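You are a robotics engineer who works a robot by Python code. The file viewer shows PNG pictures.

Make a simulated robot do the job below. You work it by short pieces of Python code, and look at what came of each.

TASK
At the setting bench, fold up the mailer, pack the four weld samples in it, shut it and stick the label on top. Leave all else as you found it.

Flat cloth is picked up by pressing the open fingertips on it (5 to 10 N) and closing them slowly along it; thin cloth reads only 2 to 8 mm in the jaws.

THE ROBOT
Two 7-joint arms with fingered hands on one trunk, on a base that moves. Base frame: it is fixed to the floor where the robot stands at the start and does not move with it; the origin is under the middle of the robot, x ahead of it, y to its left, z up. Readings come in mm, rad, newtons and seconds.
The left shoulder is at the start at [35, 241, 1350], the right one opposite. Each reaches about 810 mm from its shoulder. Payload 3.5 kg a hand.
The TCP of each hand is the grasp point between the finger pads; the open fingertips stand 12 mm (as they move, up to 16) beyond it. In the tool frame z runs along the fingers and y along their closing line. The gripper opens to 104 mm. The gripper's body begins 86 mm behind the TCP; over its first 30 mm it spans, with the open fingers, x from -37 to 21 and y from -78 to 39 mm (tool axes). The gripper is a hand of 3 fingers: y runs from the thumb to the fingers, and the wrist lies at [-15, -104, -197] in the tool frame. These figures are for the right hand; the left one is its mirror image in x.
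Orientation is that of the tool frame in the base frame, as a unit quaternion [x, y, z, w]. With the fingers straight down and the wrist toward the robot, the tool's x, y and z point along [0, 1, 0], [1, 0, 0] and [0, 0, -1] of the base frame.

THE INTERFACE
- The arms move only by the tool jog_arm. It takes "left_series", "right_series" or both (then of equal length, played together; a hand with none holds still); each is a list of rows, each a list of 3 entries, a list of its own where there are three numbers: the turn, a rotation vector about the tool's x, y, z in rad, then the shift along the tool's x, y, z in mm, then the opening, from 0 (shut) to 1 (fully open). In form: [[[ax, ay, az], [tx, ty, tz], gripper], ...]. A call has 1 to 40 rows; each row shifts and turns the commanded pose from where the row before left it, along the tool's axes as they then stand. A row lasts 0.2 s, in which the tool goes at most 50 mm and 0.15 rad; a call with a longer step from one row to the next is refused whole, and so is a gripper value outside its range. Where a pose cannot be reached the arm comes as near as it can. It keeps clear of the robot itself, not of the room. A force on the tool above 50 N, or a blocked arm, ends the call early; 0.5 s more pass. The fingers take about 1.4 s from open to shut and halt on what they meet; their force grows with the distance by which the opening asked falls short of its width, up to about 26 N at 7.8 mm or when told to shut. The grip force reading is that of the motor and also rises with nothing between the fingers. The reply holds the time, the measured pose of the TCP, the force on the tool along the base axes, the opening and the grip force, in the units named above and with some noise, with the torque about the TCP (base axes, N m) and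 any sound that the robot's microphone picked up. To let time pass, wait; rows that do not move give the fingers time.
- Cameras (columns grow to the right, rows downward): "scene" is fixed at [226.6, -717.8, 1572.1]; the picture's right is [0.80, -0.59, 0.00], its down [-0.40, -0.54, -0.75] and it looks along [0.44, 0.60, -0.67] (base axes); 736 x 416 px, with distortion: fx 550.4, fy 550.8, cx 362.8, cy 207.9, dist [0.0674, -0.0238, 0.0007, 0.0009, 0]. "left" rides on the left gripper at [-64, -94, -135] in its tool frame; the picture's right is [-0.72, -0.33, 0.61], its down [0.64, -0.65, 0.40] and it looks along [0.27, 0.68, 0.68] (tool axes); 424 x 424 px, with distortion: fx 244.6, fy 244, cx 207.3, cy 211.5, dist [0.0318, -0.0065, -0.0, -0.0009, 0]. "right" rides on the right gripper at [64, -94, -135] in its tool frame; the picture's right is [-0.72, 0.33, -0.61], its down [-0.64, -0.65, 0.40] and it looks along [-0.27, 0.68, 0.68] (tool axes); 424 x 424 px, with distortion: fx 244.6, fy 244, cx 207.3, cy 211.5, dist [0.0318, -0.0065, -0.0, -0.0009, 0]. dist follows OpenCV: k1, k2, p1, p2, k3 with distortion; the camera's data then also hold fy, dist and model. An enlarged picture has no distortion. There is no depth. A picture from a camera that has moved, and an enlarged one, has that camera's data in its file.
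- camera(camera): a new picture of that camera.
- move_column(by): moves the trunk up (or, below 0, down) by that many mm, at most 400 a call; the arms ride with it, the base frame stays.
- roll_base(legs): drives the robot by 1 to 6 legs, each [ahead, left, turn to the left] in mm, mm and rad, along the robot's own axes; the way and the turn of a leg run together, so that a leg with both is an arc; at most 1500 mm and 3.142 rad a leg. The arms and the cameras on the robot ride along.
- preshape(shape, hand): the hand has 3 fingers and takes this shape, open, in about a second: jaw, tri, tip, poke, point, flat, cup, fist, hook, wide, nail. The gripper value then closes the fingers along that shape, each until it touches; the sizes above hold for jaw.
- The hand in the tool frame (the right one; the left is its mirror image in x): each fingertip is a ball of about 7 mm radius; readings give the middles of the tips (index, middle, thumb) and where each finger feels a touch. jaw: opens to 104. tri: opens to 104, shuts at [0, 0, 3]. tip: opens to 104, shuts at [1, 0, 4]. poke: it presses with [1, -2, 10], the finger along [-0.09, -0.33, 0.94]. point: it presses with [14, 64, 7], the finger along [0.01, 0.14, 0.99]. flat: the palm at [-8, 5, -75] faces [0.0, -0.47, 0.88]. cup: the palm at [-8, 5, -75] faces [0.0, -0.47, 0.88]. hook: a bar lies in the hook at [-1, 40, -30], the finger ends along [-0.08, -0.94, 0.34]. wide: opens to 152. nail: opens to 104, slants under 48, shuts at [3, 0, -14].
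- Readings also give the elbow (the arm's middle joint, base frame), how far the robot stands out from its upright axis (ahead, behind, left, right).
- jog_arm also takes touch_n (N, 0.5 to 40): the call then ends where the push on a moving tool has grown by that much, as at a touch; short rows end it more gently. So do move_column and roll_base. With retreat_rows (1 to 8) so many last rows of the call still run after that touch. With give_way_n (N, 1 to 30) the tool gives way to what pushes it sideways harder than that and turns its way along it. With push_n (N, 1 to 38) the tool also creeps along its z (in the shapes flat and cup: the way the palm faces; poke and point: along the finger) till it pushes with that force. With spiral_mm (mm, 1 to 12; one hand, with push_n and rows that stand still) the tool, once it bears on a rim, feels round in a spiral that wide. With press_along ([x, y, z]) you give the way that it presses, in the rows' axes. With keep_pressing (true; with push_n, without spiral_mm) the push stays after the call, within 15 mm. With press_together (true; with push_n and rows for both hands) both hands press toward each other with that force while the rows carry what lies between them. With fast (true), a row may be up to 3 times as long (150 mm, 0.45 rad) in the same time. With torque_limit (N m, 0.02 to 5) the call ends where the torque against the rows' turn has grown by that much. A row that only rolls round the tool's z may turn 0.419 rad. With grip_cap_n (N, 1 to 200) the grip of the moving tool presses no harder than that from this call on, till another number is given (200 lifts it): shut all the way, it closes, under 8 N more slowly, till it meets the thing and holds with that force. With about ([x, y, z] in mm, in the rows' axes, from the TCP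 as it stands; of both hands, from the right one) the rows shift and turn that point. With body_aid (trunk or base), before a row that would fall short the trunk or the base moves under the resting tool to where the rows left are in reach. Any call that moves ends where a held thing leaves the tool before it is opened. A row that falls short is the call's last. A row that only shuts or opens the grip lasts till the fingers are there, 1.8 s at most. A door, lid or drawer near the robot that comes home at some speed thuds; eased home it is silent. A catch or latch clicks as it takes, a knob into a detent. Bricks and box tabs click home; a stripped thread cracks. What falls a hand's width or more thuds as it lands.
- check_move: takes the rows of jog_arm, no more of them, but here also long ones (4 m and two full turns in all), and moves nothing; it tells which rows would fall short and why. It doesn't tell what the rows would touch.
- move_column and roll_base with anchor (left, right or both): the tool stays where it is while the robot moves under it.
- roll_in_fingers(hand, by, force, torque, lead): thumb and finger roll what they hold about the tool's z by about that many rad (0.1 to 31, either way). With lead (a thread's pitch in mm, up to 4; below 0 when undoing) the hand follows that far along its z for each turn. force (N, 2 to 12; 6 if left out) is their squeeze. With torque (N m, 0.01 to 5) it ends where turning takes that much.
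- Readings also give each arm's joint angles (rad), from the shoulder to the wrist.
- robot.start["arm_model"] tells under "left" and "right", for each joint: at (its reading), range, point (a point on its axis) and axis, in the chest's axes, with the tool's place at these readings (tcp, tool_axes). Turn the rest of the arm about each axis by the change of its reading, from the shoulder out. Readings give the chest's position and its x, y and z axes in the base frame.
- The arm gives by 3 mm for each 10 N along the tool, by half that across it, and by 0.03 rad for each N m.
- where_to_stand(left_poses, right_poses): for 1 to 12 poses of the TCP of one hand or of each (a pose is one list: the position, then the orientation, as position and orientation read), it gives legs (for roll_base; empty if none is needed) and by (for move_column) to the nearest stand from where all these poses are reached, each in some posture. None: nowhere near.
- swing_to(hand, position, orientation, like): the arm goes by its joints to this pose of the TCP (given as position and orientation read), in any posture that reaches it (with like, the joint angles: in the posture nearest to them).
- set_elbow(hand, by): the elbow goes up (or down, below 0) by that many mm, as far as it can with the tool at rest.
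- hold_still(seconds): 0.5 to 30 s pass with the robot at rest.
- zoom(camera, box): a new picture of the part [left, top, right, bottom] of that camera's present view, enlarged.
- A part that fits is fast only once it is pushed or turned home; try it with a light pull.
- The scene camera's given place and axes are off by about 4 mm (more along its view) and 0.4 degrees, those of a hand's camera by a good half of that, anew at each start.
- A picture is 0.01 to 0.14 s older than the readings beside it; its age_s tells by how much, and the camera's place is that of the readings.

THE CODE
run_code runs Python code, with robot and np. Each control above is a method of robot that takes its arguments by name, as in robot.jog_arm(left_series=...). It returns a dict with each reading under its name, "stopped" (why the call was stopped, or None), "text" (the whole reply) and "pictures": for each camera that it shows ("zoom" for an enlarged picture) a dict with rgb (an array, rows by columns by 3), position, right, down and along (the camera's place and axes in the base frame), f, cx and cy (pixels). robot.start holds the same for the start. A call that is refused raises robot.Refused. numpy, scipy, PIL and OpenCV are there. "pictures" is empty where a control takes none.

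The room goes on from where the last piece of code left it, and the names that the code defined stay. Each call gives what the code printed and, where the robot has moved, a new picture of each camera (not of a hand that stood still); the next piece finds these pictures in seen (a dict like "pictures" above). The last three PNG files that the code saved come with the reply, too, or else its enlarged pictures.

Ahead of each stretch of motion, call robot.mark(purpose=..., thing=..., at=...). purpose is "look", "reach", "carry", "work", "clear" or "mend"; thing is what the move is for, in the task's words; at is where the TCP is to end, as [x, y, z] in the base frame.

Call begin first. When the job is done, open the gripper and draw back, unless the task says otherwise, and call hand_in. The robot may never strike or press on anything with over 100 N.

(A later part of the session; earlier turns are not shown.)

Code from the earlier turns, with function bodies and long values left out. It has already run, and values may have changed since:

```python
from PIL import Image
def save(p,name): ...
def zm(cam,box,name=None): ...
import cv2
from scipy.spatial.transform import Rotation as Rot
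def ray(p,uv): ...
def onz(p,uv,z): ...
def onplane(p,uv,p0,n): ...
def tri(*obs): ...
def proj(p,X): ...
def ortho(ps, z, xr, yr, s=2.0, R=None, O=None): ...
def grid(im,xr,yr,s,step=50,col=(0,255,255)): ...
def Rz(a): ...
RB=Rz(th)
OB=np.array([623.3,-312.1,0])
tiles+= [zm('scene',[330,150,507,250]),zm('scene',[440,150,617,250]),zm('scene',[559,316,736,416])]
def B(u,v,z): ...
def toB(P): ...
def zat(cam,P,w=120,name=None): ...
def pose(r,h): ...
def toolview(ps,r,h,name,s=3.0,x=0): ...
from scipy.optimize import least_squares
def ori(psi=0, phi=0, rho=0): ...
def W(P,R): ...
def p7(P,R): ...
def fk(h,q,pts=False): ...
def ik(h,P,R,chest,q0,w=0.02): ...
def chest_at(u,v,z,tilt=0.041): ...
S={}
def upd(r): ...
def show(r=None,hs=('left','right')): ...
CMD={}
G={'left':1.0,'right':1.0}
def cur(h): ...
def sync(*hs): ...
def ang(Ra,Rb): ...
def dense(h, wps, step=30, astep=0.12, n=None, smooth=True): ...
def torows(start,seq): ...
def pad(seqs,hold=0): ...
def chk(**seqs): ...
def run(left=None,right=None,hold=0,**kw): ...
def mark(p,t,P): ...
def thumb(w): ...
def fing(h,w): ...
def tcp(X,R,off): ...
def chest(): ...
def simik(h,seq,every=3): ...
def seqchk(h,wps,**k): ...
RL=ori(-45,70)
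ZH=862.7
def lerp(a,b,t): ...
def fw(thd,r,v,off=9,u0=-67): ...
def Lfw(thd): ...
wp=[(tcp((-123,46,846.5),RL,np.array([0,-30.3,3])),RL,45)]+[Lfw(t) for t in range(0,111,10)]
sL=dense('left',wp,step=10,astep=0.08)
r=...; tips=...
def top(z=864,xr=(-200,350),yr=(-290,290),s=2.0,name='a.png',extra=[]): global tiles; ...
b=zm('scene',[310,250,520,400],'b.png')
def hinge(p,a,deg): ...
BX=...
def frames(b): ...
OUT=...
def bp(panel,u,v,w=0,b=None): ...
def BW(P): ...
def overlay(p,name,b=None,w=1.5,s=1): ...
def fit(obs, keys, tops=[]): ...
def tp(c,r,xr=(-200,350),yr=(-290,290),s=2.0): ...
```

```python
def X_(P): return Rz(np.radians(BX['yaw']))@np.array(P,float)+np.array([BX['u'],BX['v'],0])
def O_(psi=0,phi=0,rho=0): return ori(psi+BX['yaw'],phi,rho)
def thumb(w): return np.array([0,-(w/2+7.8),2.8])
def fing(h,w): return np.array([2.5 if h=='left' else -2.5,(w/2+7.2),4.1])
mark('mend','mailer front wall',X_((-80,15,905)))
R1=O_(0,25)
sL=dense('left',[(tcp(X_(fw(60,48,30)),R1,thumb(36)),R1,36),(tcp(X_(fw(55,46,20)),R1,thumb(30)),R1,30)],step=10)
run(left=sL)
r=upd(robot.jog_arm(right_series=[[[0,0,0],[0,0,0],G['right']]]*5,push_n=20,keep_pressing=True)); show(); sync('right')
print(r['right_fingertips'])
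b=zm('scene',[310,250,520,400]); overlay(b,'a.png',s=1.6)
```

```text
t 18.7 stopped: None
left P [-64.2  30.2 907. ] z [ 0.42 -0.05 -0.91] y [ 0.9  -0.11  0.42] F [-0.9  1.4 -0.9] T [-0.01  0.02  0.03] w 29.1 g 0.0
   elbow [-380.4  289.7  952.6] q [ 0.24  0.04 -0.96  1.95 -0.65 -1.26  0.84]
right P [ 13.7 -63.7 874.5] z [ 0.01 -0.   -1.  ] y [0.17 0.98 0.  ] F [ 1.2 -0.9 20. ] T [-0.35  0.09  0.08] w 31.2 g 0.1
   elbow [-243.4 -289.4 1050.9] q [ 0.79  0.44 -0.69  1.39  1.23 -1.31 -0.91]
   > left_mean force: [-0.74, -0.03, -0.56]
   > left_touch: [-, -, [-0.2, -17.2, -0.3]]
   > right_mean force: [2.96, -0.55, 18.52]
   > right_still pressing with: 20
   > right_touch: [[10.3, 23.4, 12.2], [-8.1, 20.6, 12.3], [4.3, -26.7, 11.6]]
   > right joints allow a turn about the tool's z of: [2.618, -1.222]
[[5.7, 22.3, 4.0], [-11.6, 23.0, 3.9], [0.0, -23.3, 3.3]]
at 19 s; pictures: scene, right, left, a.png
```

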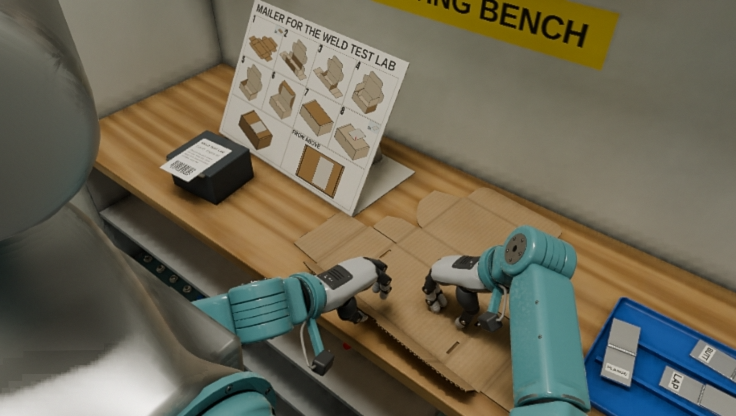

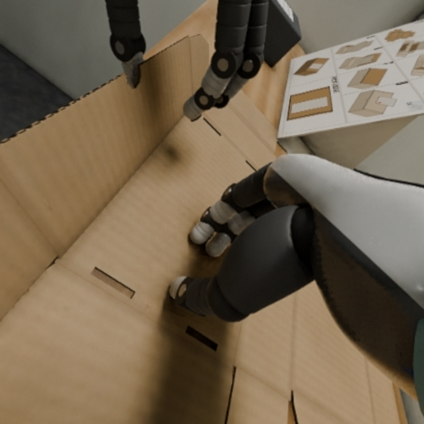

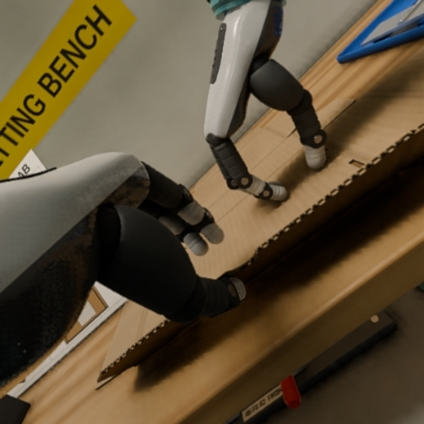

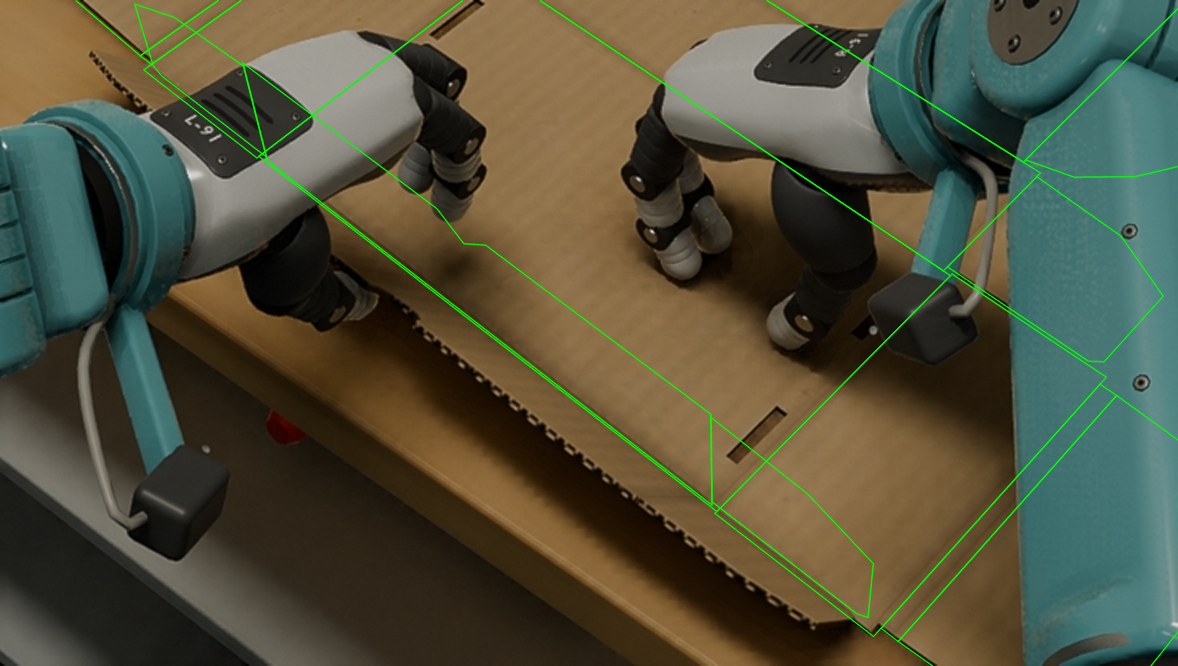

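```python
rp=seen['right']
fit([(b,(815/1.6,627/1.6),'earFR',(-112,-167,0)),(rp,(189,36),'front',(-129.5,105,0))],['front'])
def Lfw(thd,v=18):
    R=O_(0,25); w=lerp(30,26,(thd-60)/60)
    return (tcp(X_(fw(thd,47,v)),R,thumb(w)),R,w)
wp=[Lfw(t) for t in range(68,133,8)]
sL=dense('left',wp,step=8)
r=chk(left=sL)
if 'fall short' not in r['text']:
    mark('work','mailer front wall',wp[-1][0])
    r=run(left=sL,hold=5); show(); print(tips('left'))
    b=zm('scene',[310,250,520,400]); BX['front']=126; overlay(b,'a.png',s=1.6)
    rp=robot.camera(camera='right')['pictures']['right']; overlay(rp,'b.png',s=2)
```

```text
{'front': 51.4} rms 1.48 max 1.94
check 8 rows: every row is in reach
left fingertips at the last pose, as now bent (base frame): [[632.0, -296.0, 920.0], [630.0, -279.0, 920.0], [590.0, -297.0, 902.0]]
t 21.8 stopped: None
left P [-10.   20.4 915. ] z [ 0.42 -0.05 -0.91] y [ 0.9  -0.11  0.42] F [-3.9  1.7  1.5] T [0.03 0.11 0.02] w 24.8 g 0.0
   elbow [-339.1  272.2  963.5] q [ 0.38 -0.03 -0.9   1.78 -0.55 -1.21  0.82]
right P [ 13.7 -62.4 873.7] z [ 0.01  0.01 -1.  ] y [0.18 0.98 0.01] F [ 3.4  0.5 21.3] T [-0.36  0.09  0.04] w 29.2 g 0.0
   elbow [-243.6 -290.4 1047.2] q [ 0.79  0.44 -0.69  1.39  1.23 -1.3  -0.91]
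   > left_mean force: [-4.46, -0.03, 0.96]
   > left_touch: [-, -, [2.6, -19.8, 10.4]]
   > right_mean force: [2.27, 0.63, 19.91]
   > right_still pressing with: 20
   > right_touch: [[10.0, 23.0, 11.3], -, [3.7, -26.8, 12.5]]
   > left joints allow a turn about the tool's z of: [4.363, -0.175]
[[  7.8  11.7 919.5]
 [ 11.9  28.5 919. ]
 [-26.7  22.5 904. ]]
at 22 s; pictures: scene, left, a.png, b.png
```

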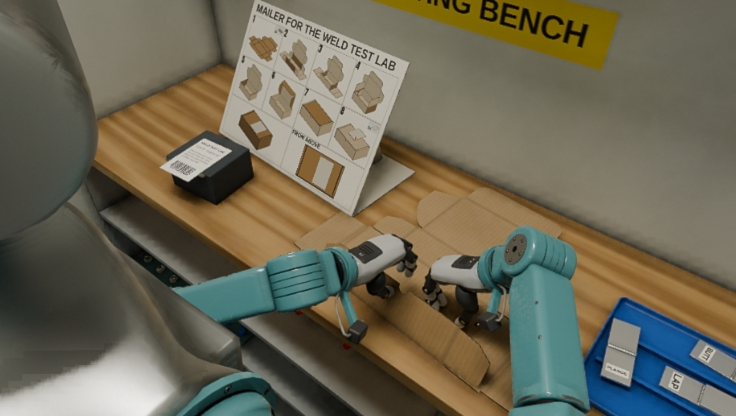

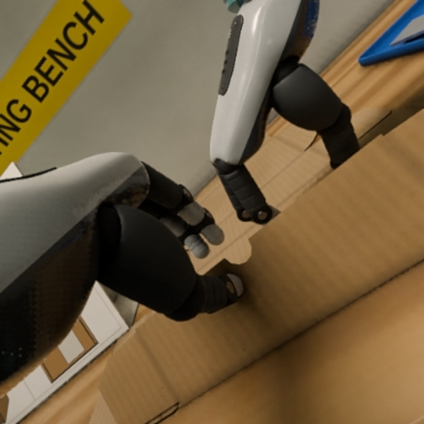

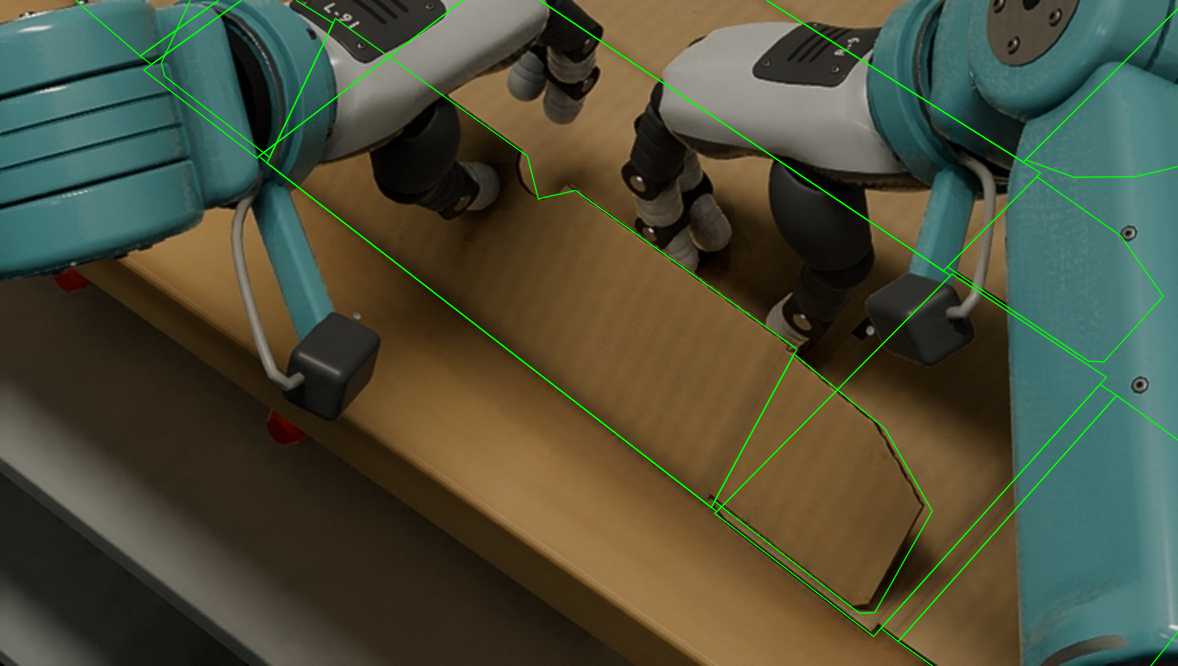

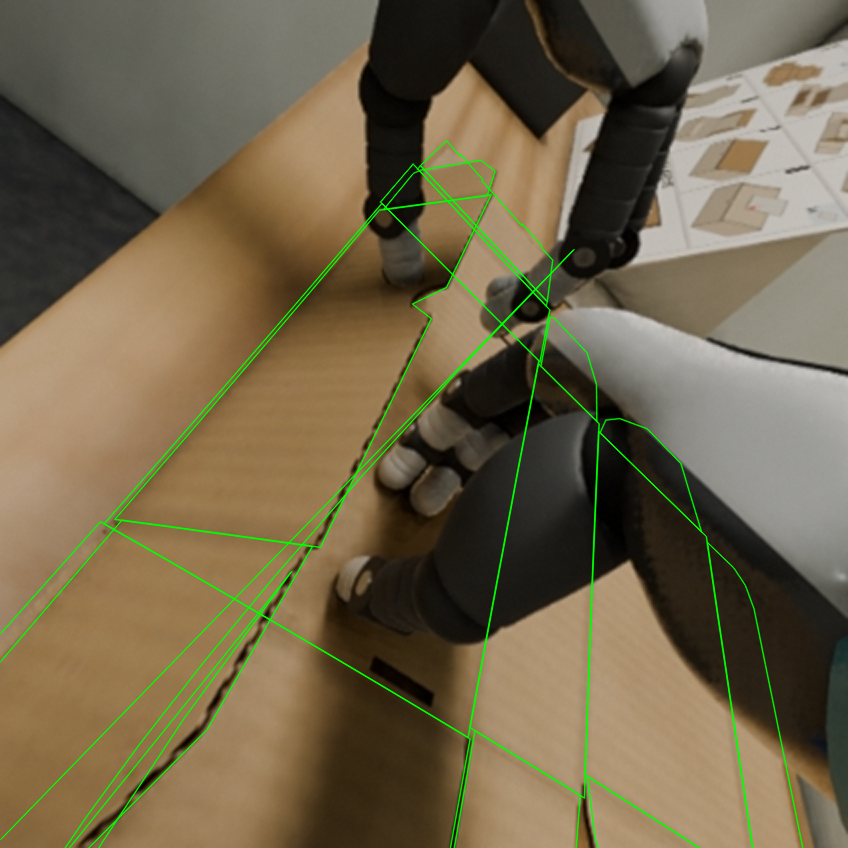

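```python
R1=O_(0,18); R2=O_(0,6)
mark('reach','mailer front wall',X_((-70,22,902)))
wp=[(tcp(X_(fw(108,47,19)),O_(0,23),thumb(28)),O_(0,23),28),(tcp(X_(fw(88,45,21)),R1,thumb(30)),R1,30),(X_((-71,22,902)),R2,32)]
r=run(left=dense('left',wp,step=10),hold=2); show(); print(tips('left'))
b=zm('scene',[310,250,520,400]); BX['front']=88; overlay(b,'a.png',s=1.6)
rp=robot.camera(camera='right')['pictures']['right']; overlay(rp,'b.png',s=2)
```

```text
t 24.3 stopped: None
left P [-52.9  32.2 901.5] z [ 0.1  -0.02 -0.99] y [ 0.99 -0.12  0.1 ] F [0.2 0.4 0.4] T [ 0.01 -0.03 -0.02] w 30.7 g 0.1
   elbow [-314.3  279.8  974.6] q [ 0.47 -0.02 -0.9   1.85 -0.24 -1.56  0.76]
right P [ 13.1 -62.7 874.9] z [ 0.01  0.   -1.  ] y [0.18 0.98 0.  ] F [ 1.1 -1.3 19.1] T [-0.26  0.08 -0.01] w 31.6 g 0.0
   elbow [-245.8 -289.9 1049.4] q [ 0.79  0.44 -0.69  1.39  1.23 -1.3  -0.91]
   > left_mean force: [-0.11, 0.04, -0.27]
   > right_mean force: [1.06, -1.03, 19.39]
   > right_still pressing with: 20
   > right_touch: [[10.0, 22.9, 11.5], [-7.5, 20.2, 12.7], [3.8, -25.8, 12.2]]
   > left joints allow a turn about the tool's z of: [3.84, -0.349]
[[-31.1  23.  900.2]
 [-28.5  40.4 899.4]
 [-76.4  35.  896.2]]
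at 24 s; pictures: scene, left, a.png, b.png
```

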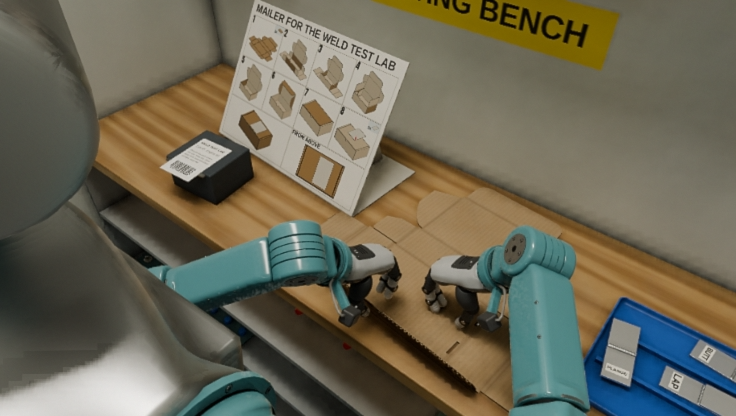

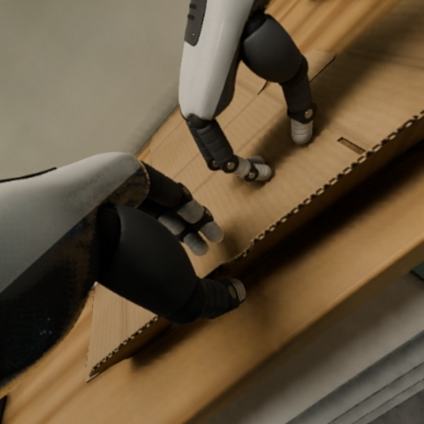

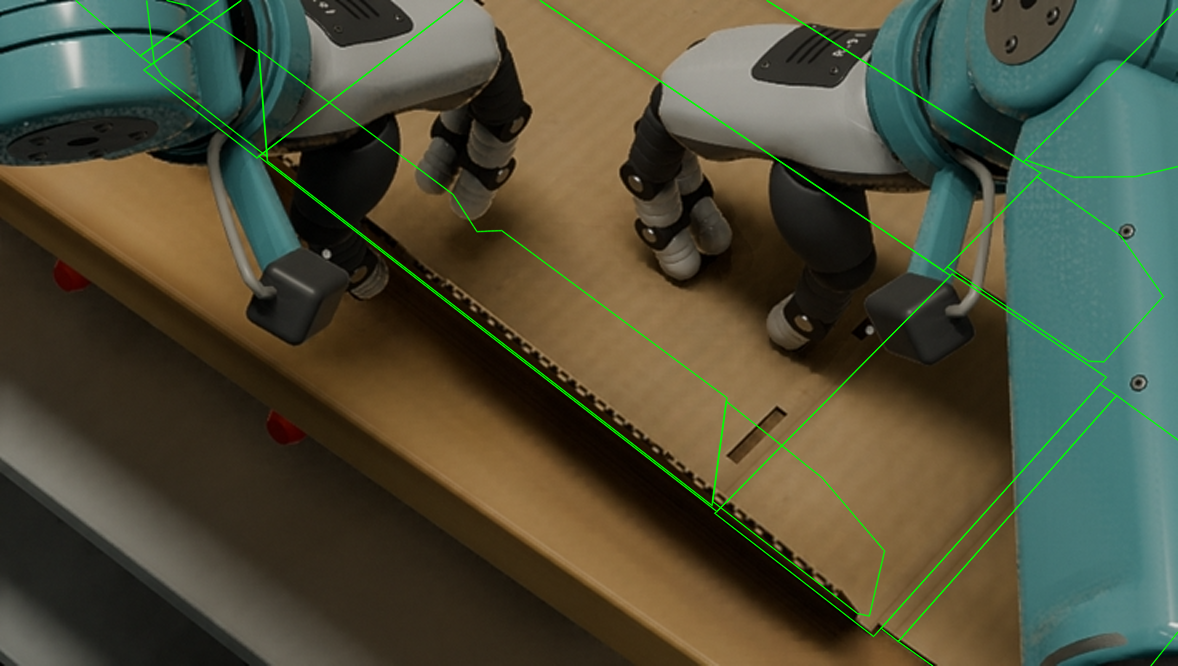

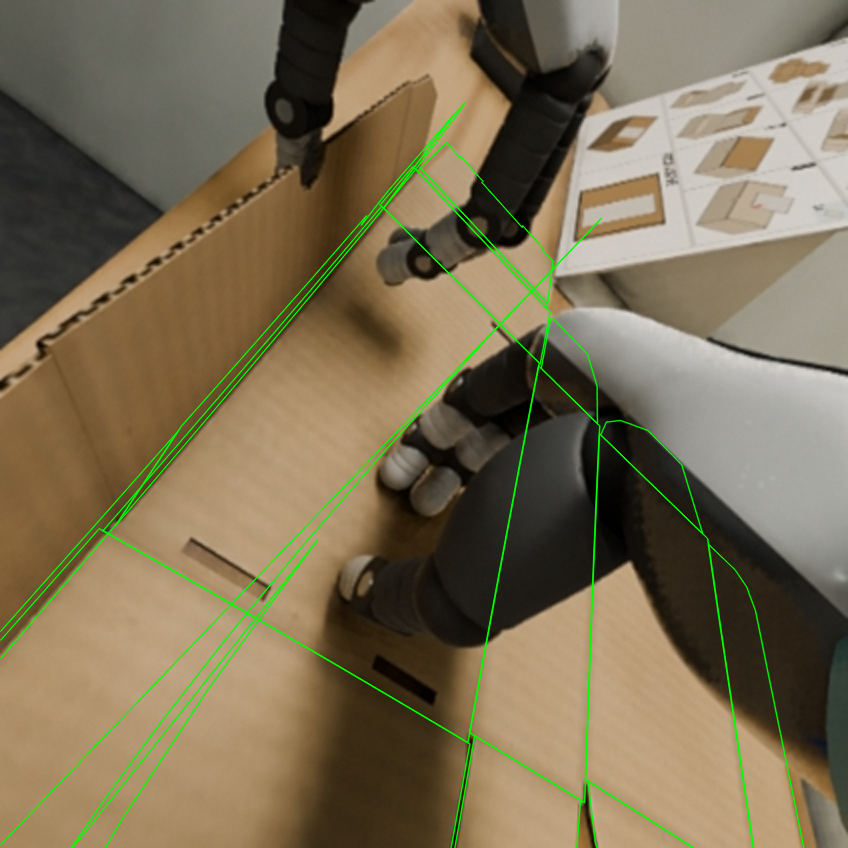

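```python
fit([(rp,(50/2,345/2),'front',(-129.5,-105,0)),(rp,(412/2,80/2),'front',(-129.5,105,0)),(rp,(430/2,75/2),'earFL',(-125,142,0))],['front'])
z=zm('right',[100,20,260,180]); overlay(z,'a.png',s=2)
z2=zm('left',[120,160,320,360]); overlay(z2,'b.png',s=2)
print(S['r']['text'])
```

```text
{'front': 68.0} rms 0.58 max 1.26
time_s: 24.3
left_position: [563.5, -295.9, 901.5]
left_orientation: [0.647, 0.761, 0.037, 0.034]
left_wrist_force: [0.1, 0.4, 0.4]
left_mean force: [-0.11, 0.04, -0.27]
left_wrist_torque: [0.02, -0.03, -0.02]
left_gripper_width: 30.7
left_grip_force: 0.1
left_shape: jaw
left_fingertips: [[-6.5, 22.5, 3.6], [11.1, 22.9, 4.4], [-0.1, -24.1, 2.9]]
left_joint angles: [0.469, -0.016, -0.899, 1.848, -0.236, -1.557, 0.757]
left_elbow: [243.4, -131.1, 974.6]
right_position: [653.4, -368.6, 874.9]
right_orientation: [-0.053, 0.999, 0.002, 0.005]
right_wrist_force: [1.4, -0.9, 19.1]
right_mean force: [1.06, -1.03, 19.39]
right_still pressing with: 20
right_wrist_torque: [-0.27, 0.01, -0.01]
right_gripper_width: 31.6
right_grip_force: 0.0
right_shape: jaw
right_fingertips: [[5.7, 22.3, 4.0], [-10.5, 22.3, 3.3], [-0.6, -23.1, 3.0]]
right_touch: [[10.0, 22.9, 11.5], [-7.5, 20.2, 12.7], [3.8, -25.8, 12.2]]
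right_joint angles: [0.792, 0.442, -0.688, 1.386, 1.23, -1.304, -0.906]
right_elbow: [468.1, -659.1, 1049.4]
left joints allow a turn about the tool's z of: [3.84, -0.349]
trunk travel left (down, up): [-345.0, 409.0]
robot x, y, heading: [132.6, -389.7, 0.286]
stands out: [557.0, 240.0, 305.0, 429.0]
chest position: [162.9, -380.1, 1251.1]
chest axes: [[0.955, 0.2816, -0.0929], [-0.2828, 0.9592, -0.0002], [0.0891, 0.0265, 0.9957]]
at 24 s; pictures: a.png, b.png
```

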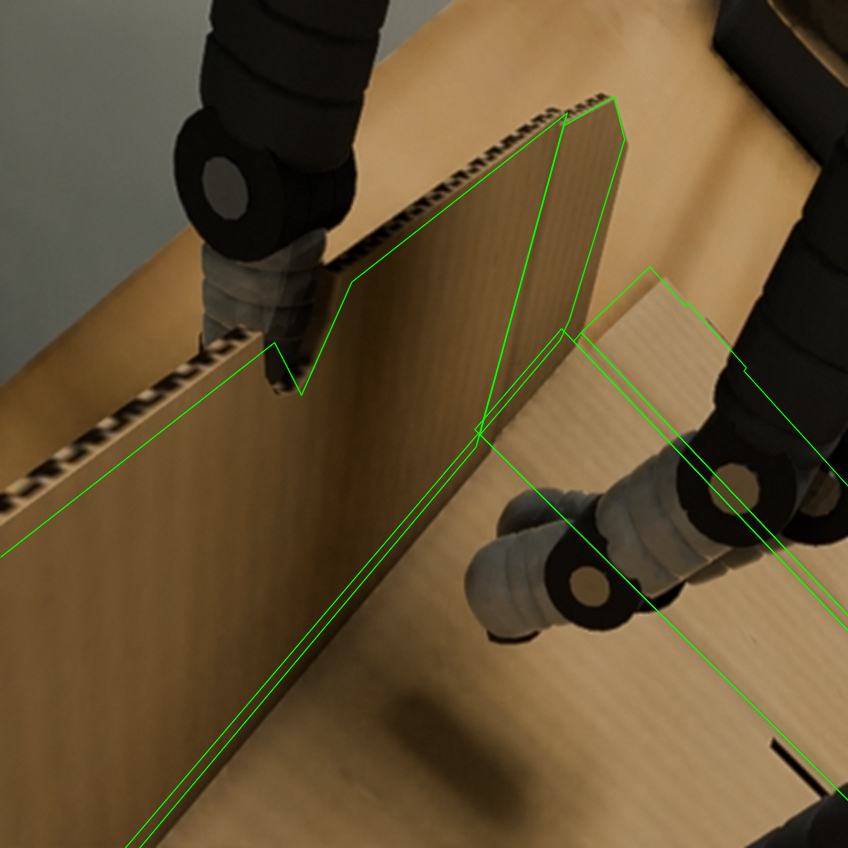

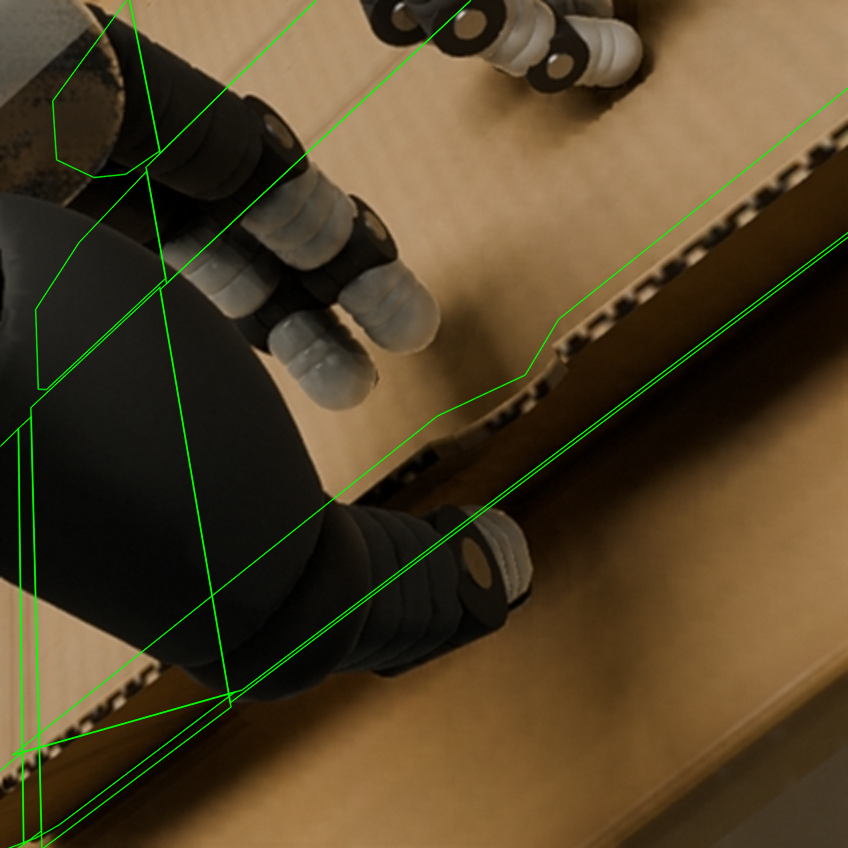

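```python
def Lfw(thd,v=20):
    R=O_(0,lerp(10,22,(thd-80)/40)); w=lerp(30,24,(thd-80)/40)
    return (tcp(X_(fw(thd,lerp(42,48,(thd-80)/40),v)),R,thumb(w)),R,w)
wp=[Lfw(t) for t in (86,98,110,122,132,141,149,157)]
sL=dense('left',wp,step=9)
r=chk(left=sL)
if 'fall short' not in r['text']:
    mark('work','mailer front wall',wp[-1][0])
    r=run(left=sL,hold=5); show(); print(tips('left'))
    for t in (1.5,3,3):
        r=upd(robot.hold_still(seconds=t)); print(r['time_s'],[l for l in r['text'].split('\n') if 'left' in l and 'force' in l])
    b=zm('scene',[310,250,520,400]); BX['front']=152; overlay(b,'a.png',s=1.6)
    rp=robot.camera(camera='right')['pictures']['right']; overlay(rp,'b.png',s=2)
```

```text
check 9 rows: every row is in reach
left fingertips at the last pose, as now bent (base frame): [[648.0, -292.0, 904.0], [645.0, -275.0, 904.0], [604.0, -293.0, 887.0]]
t 27.6 stopped: None
left P [  3.5  21.5 907.2] z [ 0.36 -0.05 -0.93] y [ 0.92 -0.12  0.37] F [-14.6   4.   14.9] T [ 0.08  0.64 -0.06] w 23.6 g 0.1
   elbow [-305.8  285.   976.7] q [ 0.51  0.02 -0.95  1.72 -0.41 -1.26  0.9 ]
right P [ 12.6 -62.1 875.1] z [ 0.02  0.   -1.  ] y [0.17 0.98 0.01] F [ 3.6 -0.6 19. ] T [-0.08  0.1   0.09] w 30.6 g 0.0
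   elbow [-241.9 -289.5 1050.4] q [ 0.79  0.44 -0.69  1.38  1.23 -1.3  -0.92]
   > left_mean force: [-12.57, -0.28, 16.14]
   > left_touch: [-, -, [-1.9, -27.1, 12.5]]
   > right_mean force: [3.01, -0.67, 19.29]
   > right_still pressing with: 20
   > right_touch: [[10.4, 22.8, 11.5], -, [1.3, -27.4, 12.4]]
   > left joints allow a turn about the tool's z of: [3.491, -0.349]
[[ 22.   13.1 910.8]
 [ 23.1  30.1 910.2]
 [-16.7  25.1 895.1]]
29.1 ['left_wrist_force: [-13.0, 1.3, 14.0]', 'left_mean force: [-13.51, 0.83, 13.16]', 'left_grip_force: 0.0']
32.1 ['left_wrist_force: [-11.4, 2.0, 13.4]', 'left_mean force: [-12.6, 1.69, 13.06]', 'left_grip_force: 0.2']
35.1 ['left_wrist_force: [-11.1, 1.8, 13.1]', 'left_mean force: [-11.34, 2.12, 13.2]', 'left_grip_force: 0.0']
at 35 s; pictures: scene, left, a.png, b.png
```

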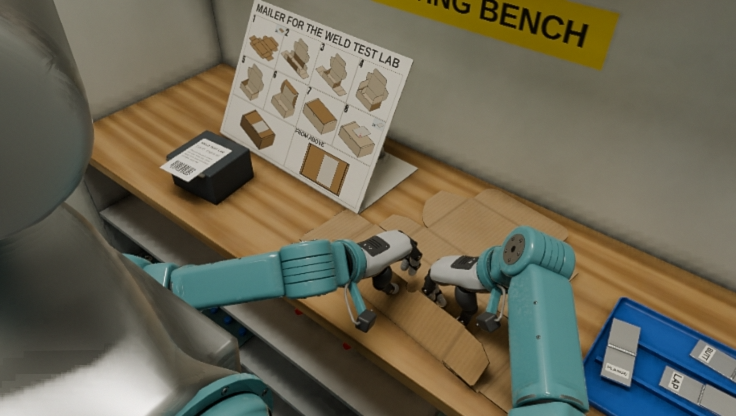

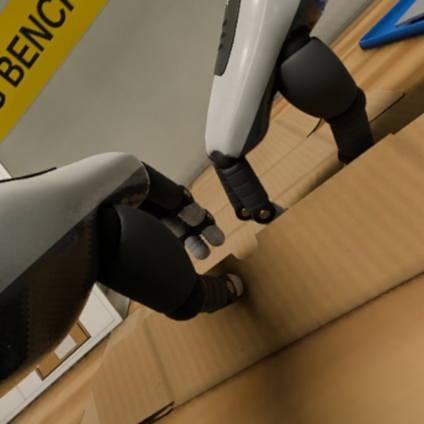

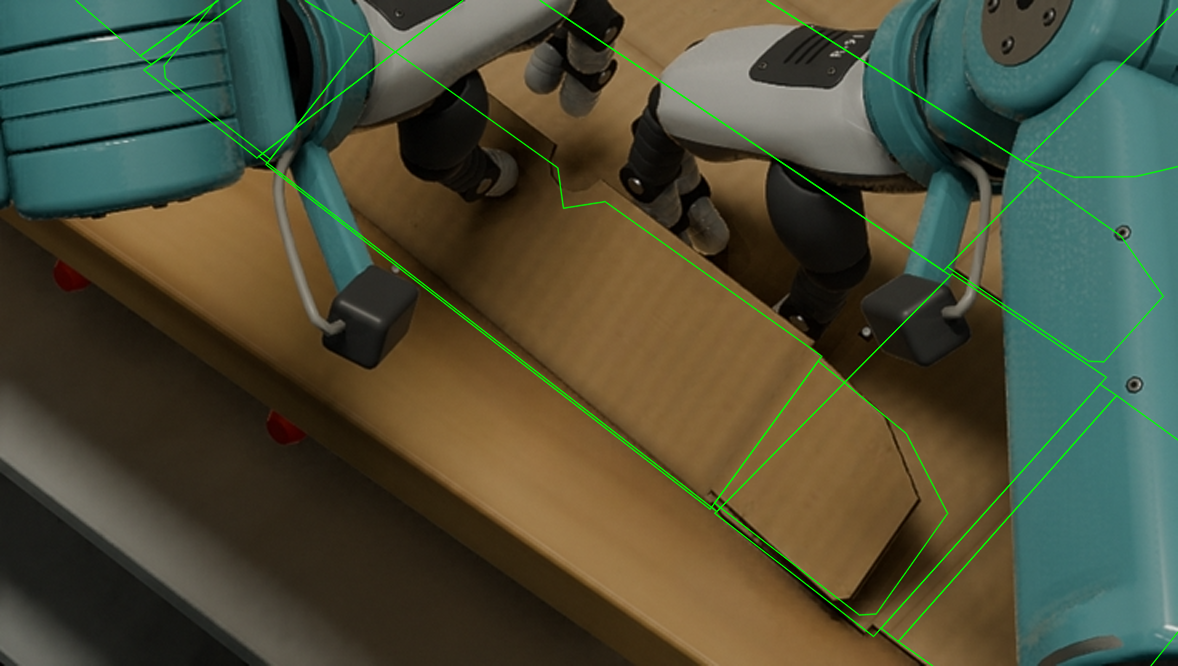

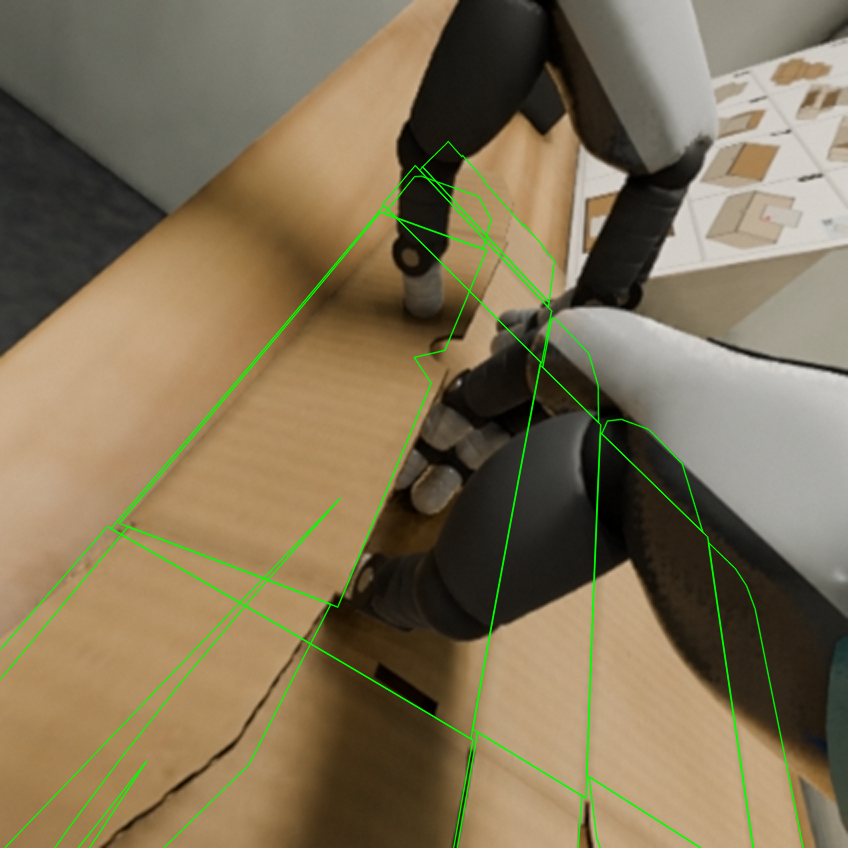

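```python
top(name='a.png')
z=zm('right',[100,200,260,360],'b.png')
z3=zm('scene',[400,280,520,400],'c.png')
```

```text
at 35 s; pictures: a.png, b.png, c.png
```

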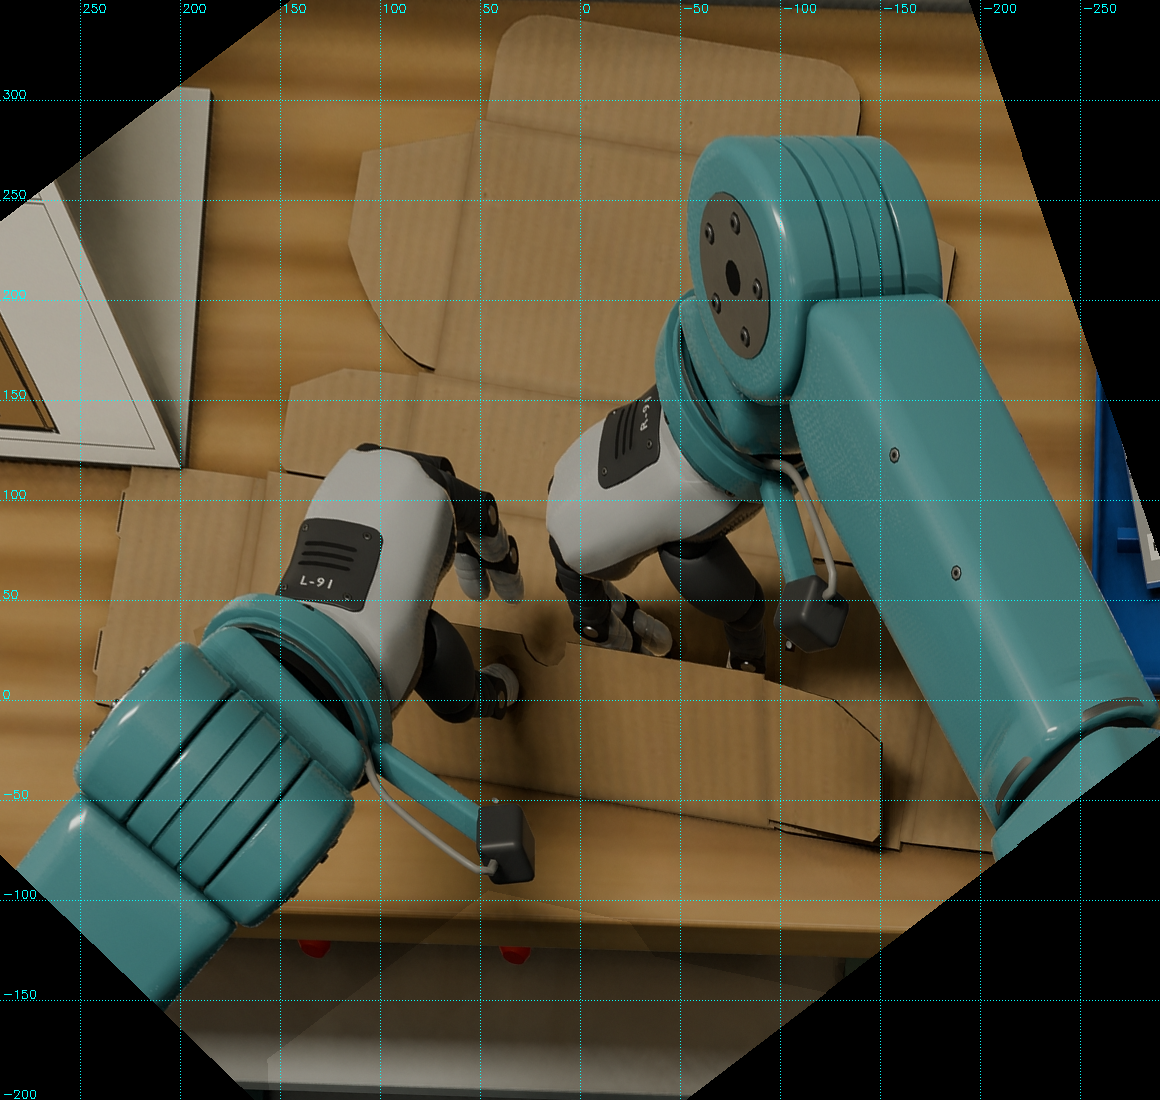

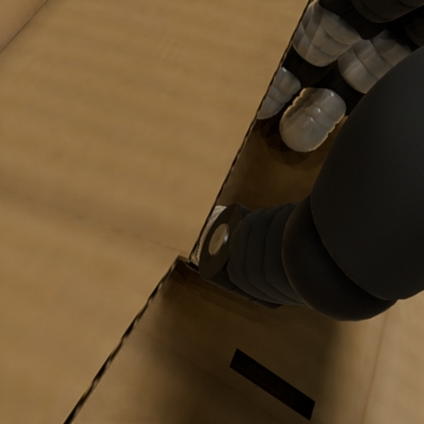

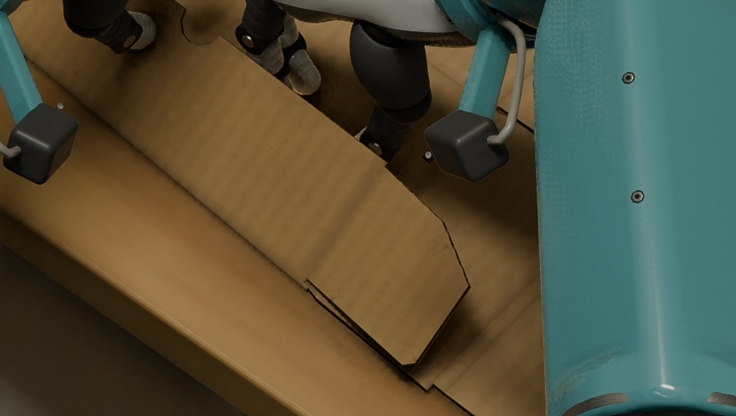

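```python
fit([],['u','v','yaw'],[(tp(475,120),'lid',(259.5,97.5,0)),(tp(362,152),'wingL',(234,151,0)),(tp(132,466),'inL',(61,238.5,0)),(tp(899,850),'sideR',(-68,-171,0)),(tp(268,471),'sideL',(68,171,0)),(tp(954,246),'wingR',(234,-151,0))])
fit([(z3,(389,163),'front',(-129.5,-105,-1.5)),(z3,(222,36),'front',(-129.5,-11,-1.5)),(z,(189,258),'front',(-129.5,-105,-1.5))],['front'])
R1=O_(0,18); R2=O_(0,6)
mark('reach','mailer front wall',X_((-70,22,902)))
wp=[(tcp(X_(fw(135,47,20)),O_(0,22),thumb(24)),O_(0,22),24),(tcp(X_(fw(110,47,20)),O_(0,20),thumb(28)),O_(0,20),28),(tcp(X_(fw(88,45,21)),R1,thumb(30)),R1,30),(X_((-72,22,903)),R2,32)]
r=run(left=dense('left',wp,step=12),hold=3); show(); print(tips('left'))
b=zm('scene',[310,250,520,400]); BX['front']=80; overlay(b,'a.png',s=1.6)
rp=robot.camera(camera='right')['pictures']['right']; overlay(rp,'b.png',s=2)
```

```text
{'u': 19.3, 'v': -1.9, 'yaw': -9.2} rms 0.67 max 1.19
{'front': 144.0} rms 1.0 max 1.68
t 37.3 stopped: None
left P [-47.3  31.8 902.4] z [ 0.11 -0.02 -0.99] y [ 0.98 -0.16  0.11] F [-0.3 -0.4  0. ] T [-0.01  0.01  0.01] w 32.5 g 0.1
   elbow [-309.6  283.   977.3] q [ 0.49  0.   -0.89  1.84 -0.2  -1.53  0.73]
right P [ 10.8 -61.8 874.9] z [ 0.01  0.   -1.  ] y [0.18 0.98 0.01] F [-0.4 -1.3 18.9] T [-0.14  0.13  0.  ] w 32.9 g 0.0
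   elbow [-244.9 -287.5 1045.5] q [ 0.79  0.44 -0.69  1.39  1.23 -1.31 -0.91]
   > left_mean force: [0.07, -0.04, -0.16]
   > right_mean force: [-0.82, -1.66, 19.61]
   > right_still pressing with: 20
   > right_touch: [[10.7, 23.4, 12.2], [-7.8, 20.7, 11.8], [4.2, -26.6, 10.4]]
   > left joints allow a turn about the tool's z of: [3.316, -0.349]
[[-25.   22.  900.9]
 [-22.1  39.  901.3]
 [-70.8  36.  897. ]]
at 37 s; pictures: scene, right, left, a.png, b.png
```

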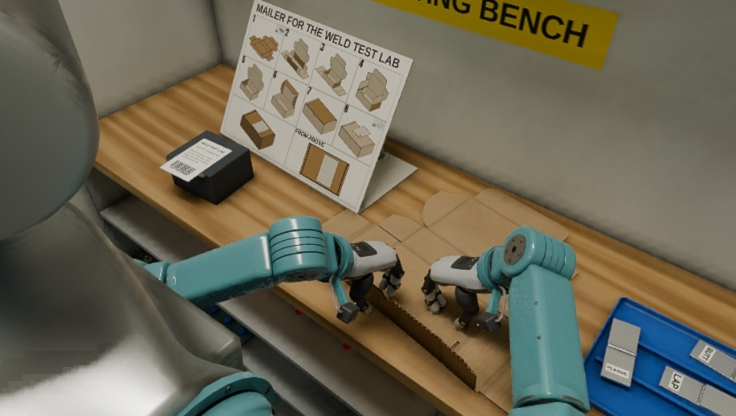

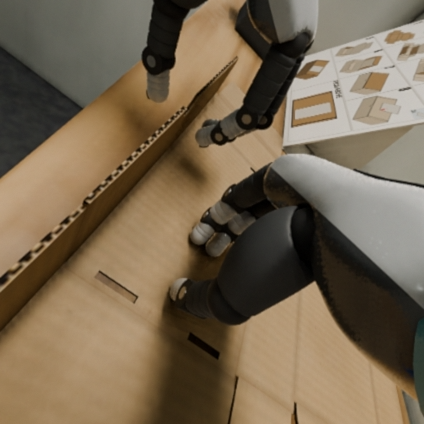

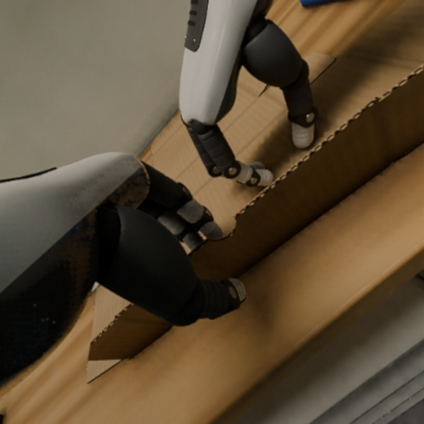

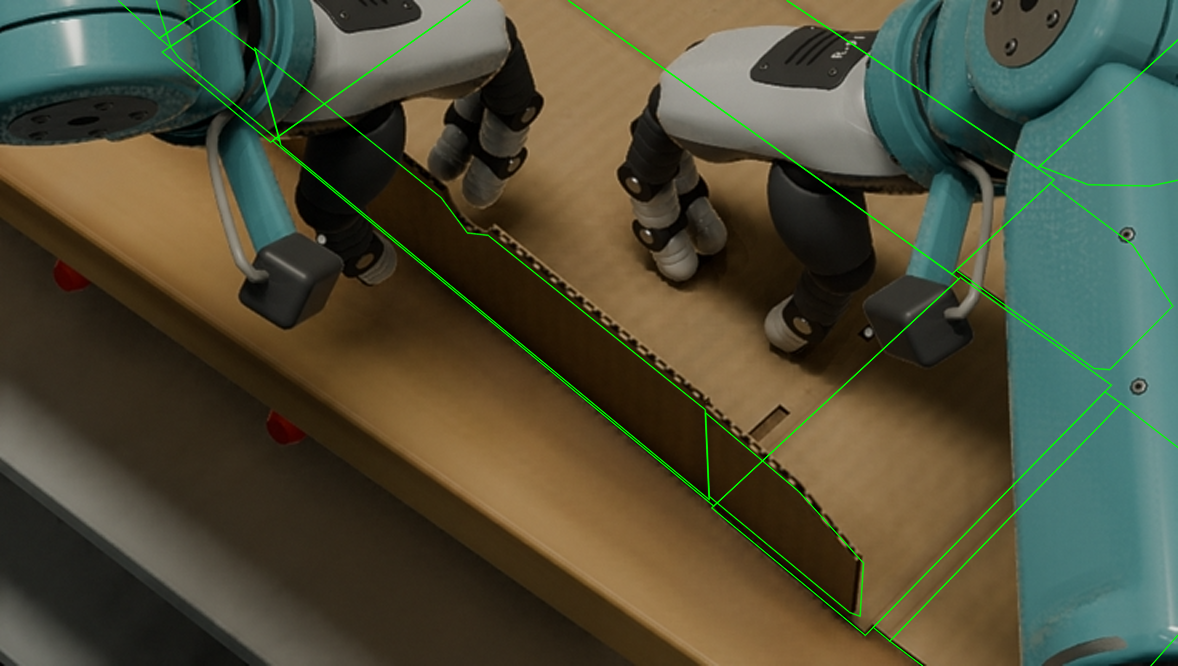

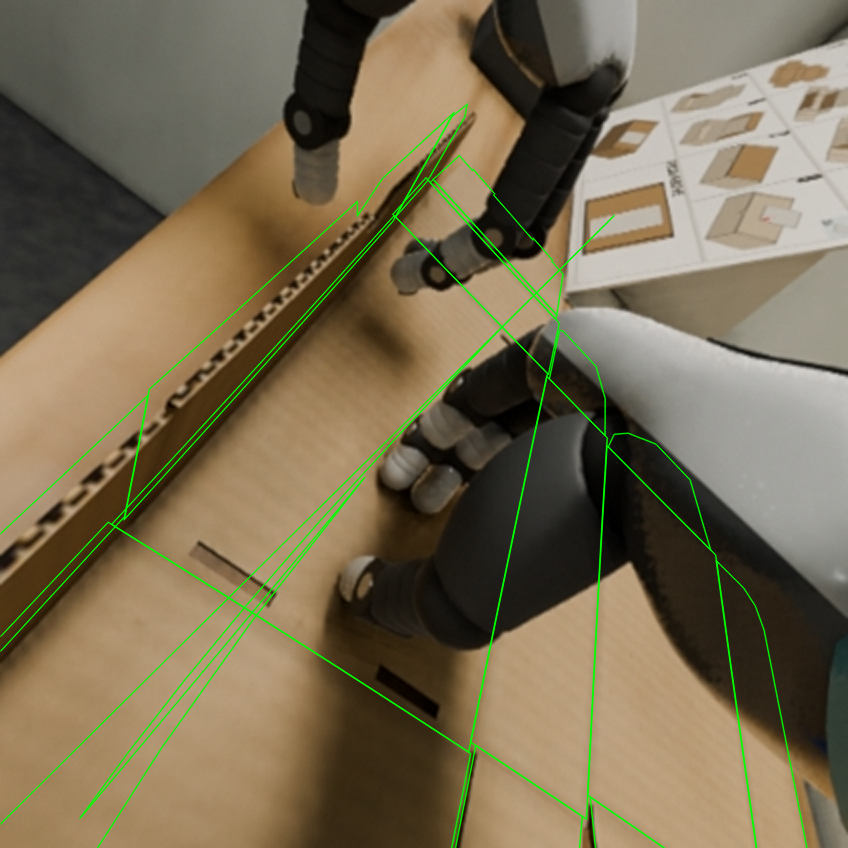

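```python
fit([(rp,(170/2,408/2),'front',(-129.5,-105,0)),(b,(492/1.6,228/1.6),'front',(-129.5,-11,0)),(b,(706/1.6,402/1.6),'front',(-129.5,-105,0))],['front'])
mark('reach','mailer front wall',X_((-71,22,901)))
P=X_((-71.5,22,901))
r=run(left=[(P,CMD['left'][1],0.15),(P,CMD['left'][1],0.0)],hold=3); show(hs=('left',))
FT=np.array([-2.5,106,-20.])
Rw=ori(62,5)
sync('right')
wp=[((11,-70,905),ori(78,0),30),((5,-170,940),ori(70,3),45),(tcp((72,-210,935),Rw,FT),Rw,60)]
sR=dense('right',wp,step=35)
r=chk(right=sR); simik('right',sR)
if 'fall short' not in r['text']:
    mark('reach','mailer back wall',wp[-1][0])
    run(right=sR)
    r=upd(robot.preshape(shape='flat',hand='right')); G['right']=1.0; show(); print(r['right_fingertips'])
    a=zat('scene',B(*cur('right')[0]),240,'a.png')
```

```text
{'front': 84.4} rms 0.85 max 1.47
t 39.9 stopped: None
left P [-48.2  30.8 902.1] z [ 0.1  -0.02 -0.99] y [ 0.98 -0.16  0.1 ] F [ 2.4 -1.7 -0.1] T [-0.03 -0.11 -0.07] w 0.3 g 25.8
   elbow [-309.6  283.   977.3] q [ 0.49 -0.   -0.89  1.84 -0.2  -1.52  0.73]
   > left_mean force: [1.59, -0.29, 0.05]
   > left_touch: [[-5.0, -1.7, 3.5], [11.8, -1.1, 3.6], [-0.2, -4.2, 1.7]]
   > right_mean force: [-0.95, -1.59, 20.7]
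   > right_still pressing with: 20
   > right_touch: [[9.0, 22.9, 12.2], -, [3.1, -25.3, 12.1]]
   > left joints allow a turn about the tool's z of: [3.316, -0.349]
check 8 rows: every row is in reach
right fingertips at the last pose, as now bent (base frame): [[727.0, -572.0, 892.0], [743.0, -576.0, 891.0], [723.0, -617.0, 889.0]]
0 [ 11.  -71.5 906.9] [ 0.81  0.48 -0.66  1.48  1.24 -1.36 -0.81] elb [-242.8 -301.7 1057.1] wr [   3.4 -177.1 1104. ] 0.0 0.0
3 [   5.  -169.7  940. ] [ 0.72  0.71 -0.48  1.58  1.39 -1.37 -0.82] elb [-281.2 -363.7 1071.9] wr [ -20.  -282.5 1131.5] 0.0 0.0
6 [  14.4 -267.5  922.3] [ 0.66  0.81 -0.36  1.38  1.5  -1.35 -1.03] elb [-303.  -389.2 1082.4] wr [ -24.5 -381.7 1110.7] 0.0 0.0
7 [  21.  -300.5  905.8] [ 0.67  0.81 -0.34  1.24  1.52 -1.34 -1.14] elb [-301.2 -389.2 1083.9] wr [ -22.6 -414.7 1093.2] 0.0 0.0
t 42.9 stopped: None
left P [-46.9  31.2 900.7] z [ 0.1  -0.02 -1.  ] y [ 0.98 -0.16  0.1 ] F [ 0.3 -0.9  1.8] T [-0.05 -0.04 -0.01] w 0.3 g 26.1
   elbow [-308.3  280.4  977.3] q [ 0.49 -0.   -0.89  1.84 -0.19 -1.53  0.73]
right P [  22.2 -304.1  891.9] z [ 0.04  0.08 -1.  ] y [0.47 0.88 0.08] F [-0.7  0.8 -0.5] T [0.01 0.01 0.  ] w 96.0 g 0.1
   elbow [-299.3 -383.2 1078.6] q [ 0.67  0.8  -0.35  1.2   1.52 -1.33 -1.18]
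   > left_touch: [[-5.3, -0.9, 4.5], [13.7, -0.6, 2.9], [0.6, -4.1, 2.0]]
[[11.1, 91.7, -19.7], [-10.3, 100.5, -13.1], [45.5, 52.3, -44.5]]
at 43 s; pictures: scene, right, left, a.png
```

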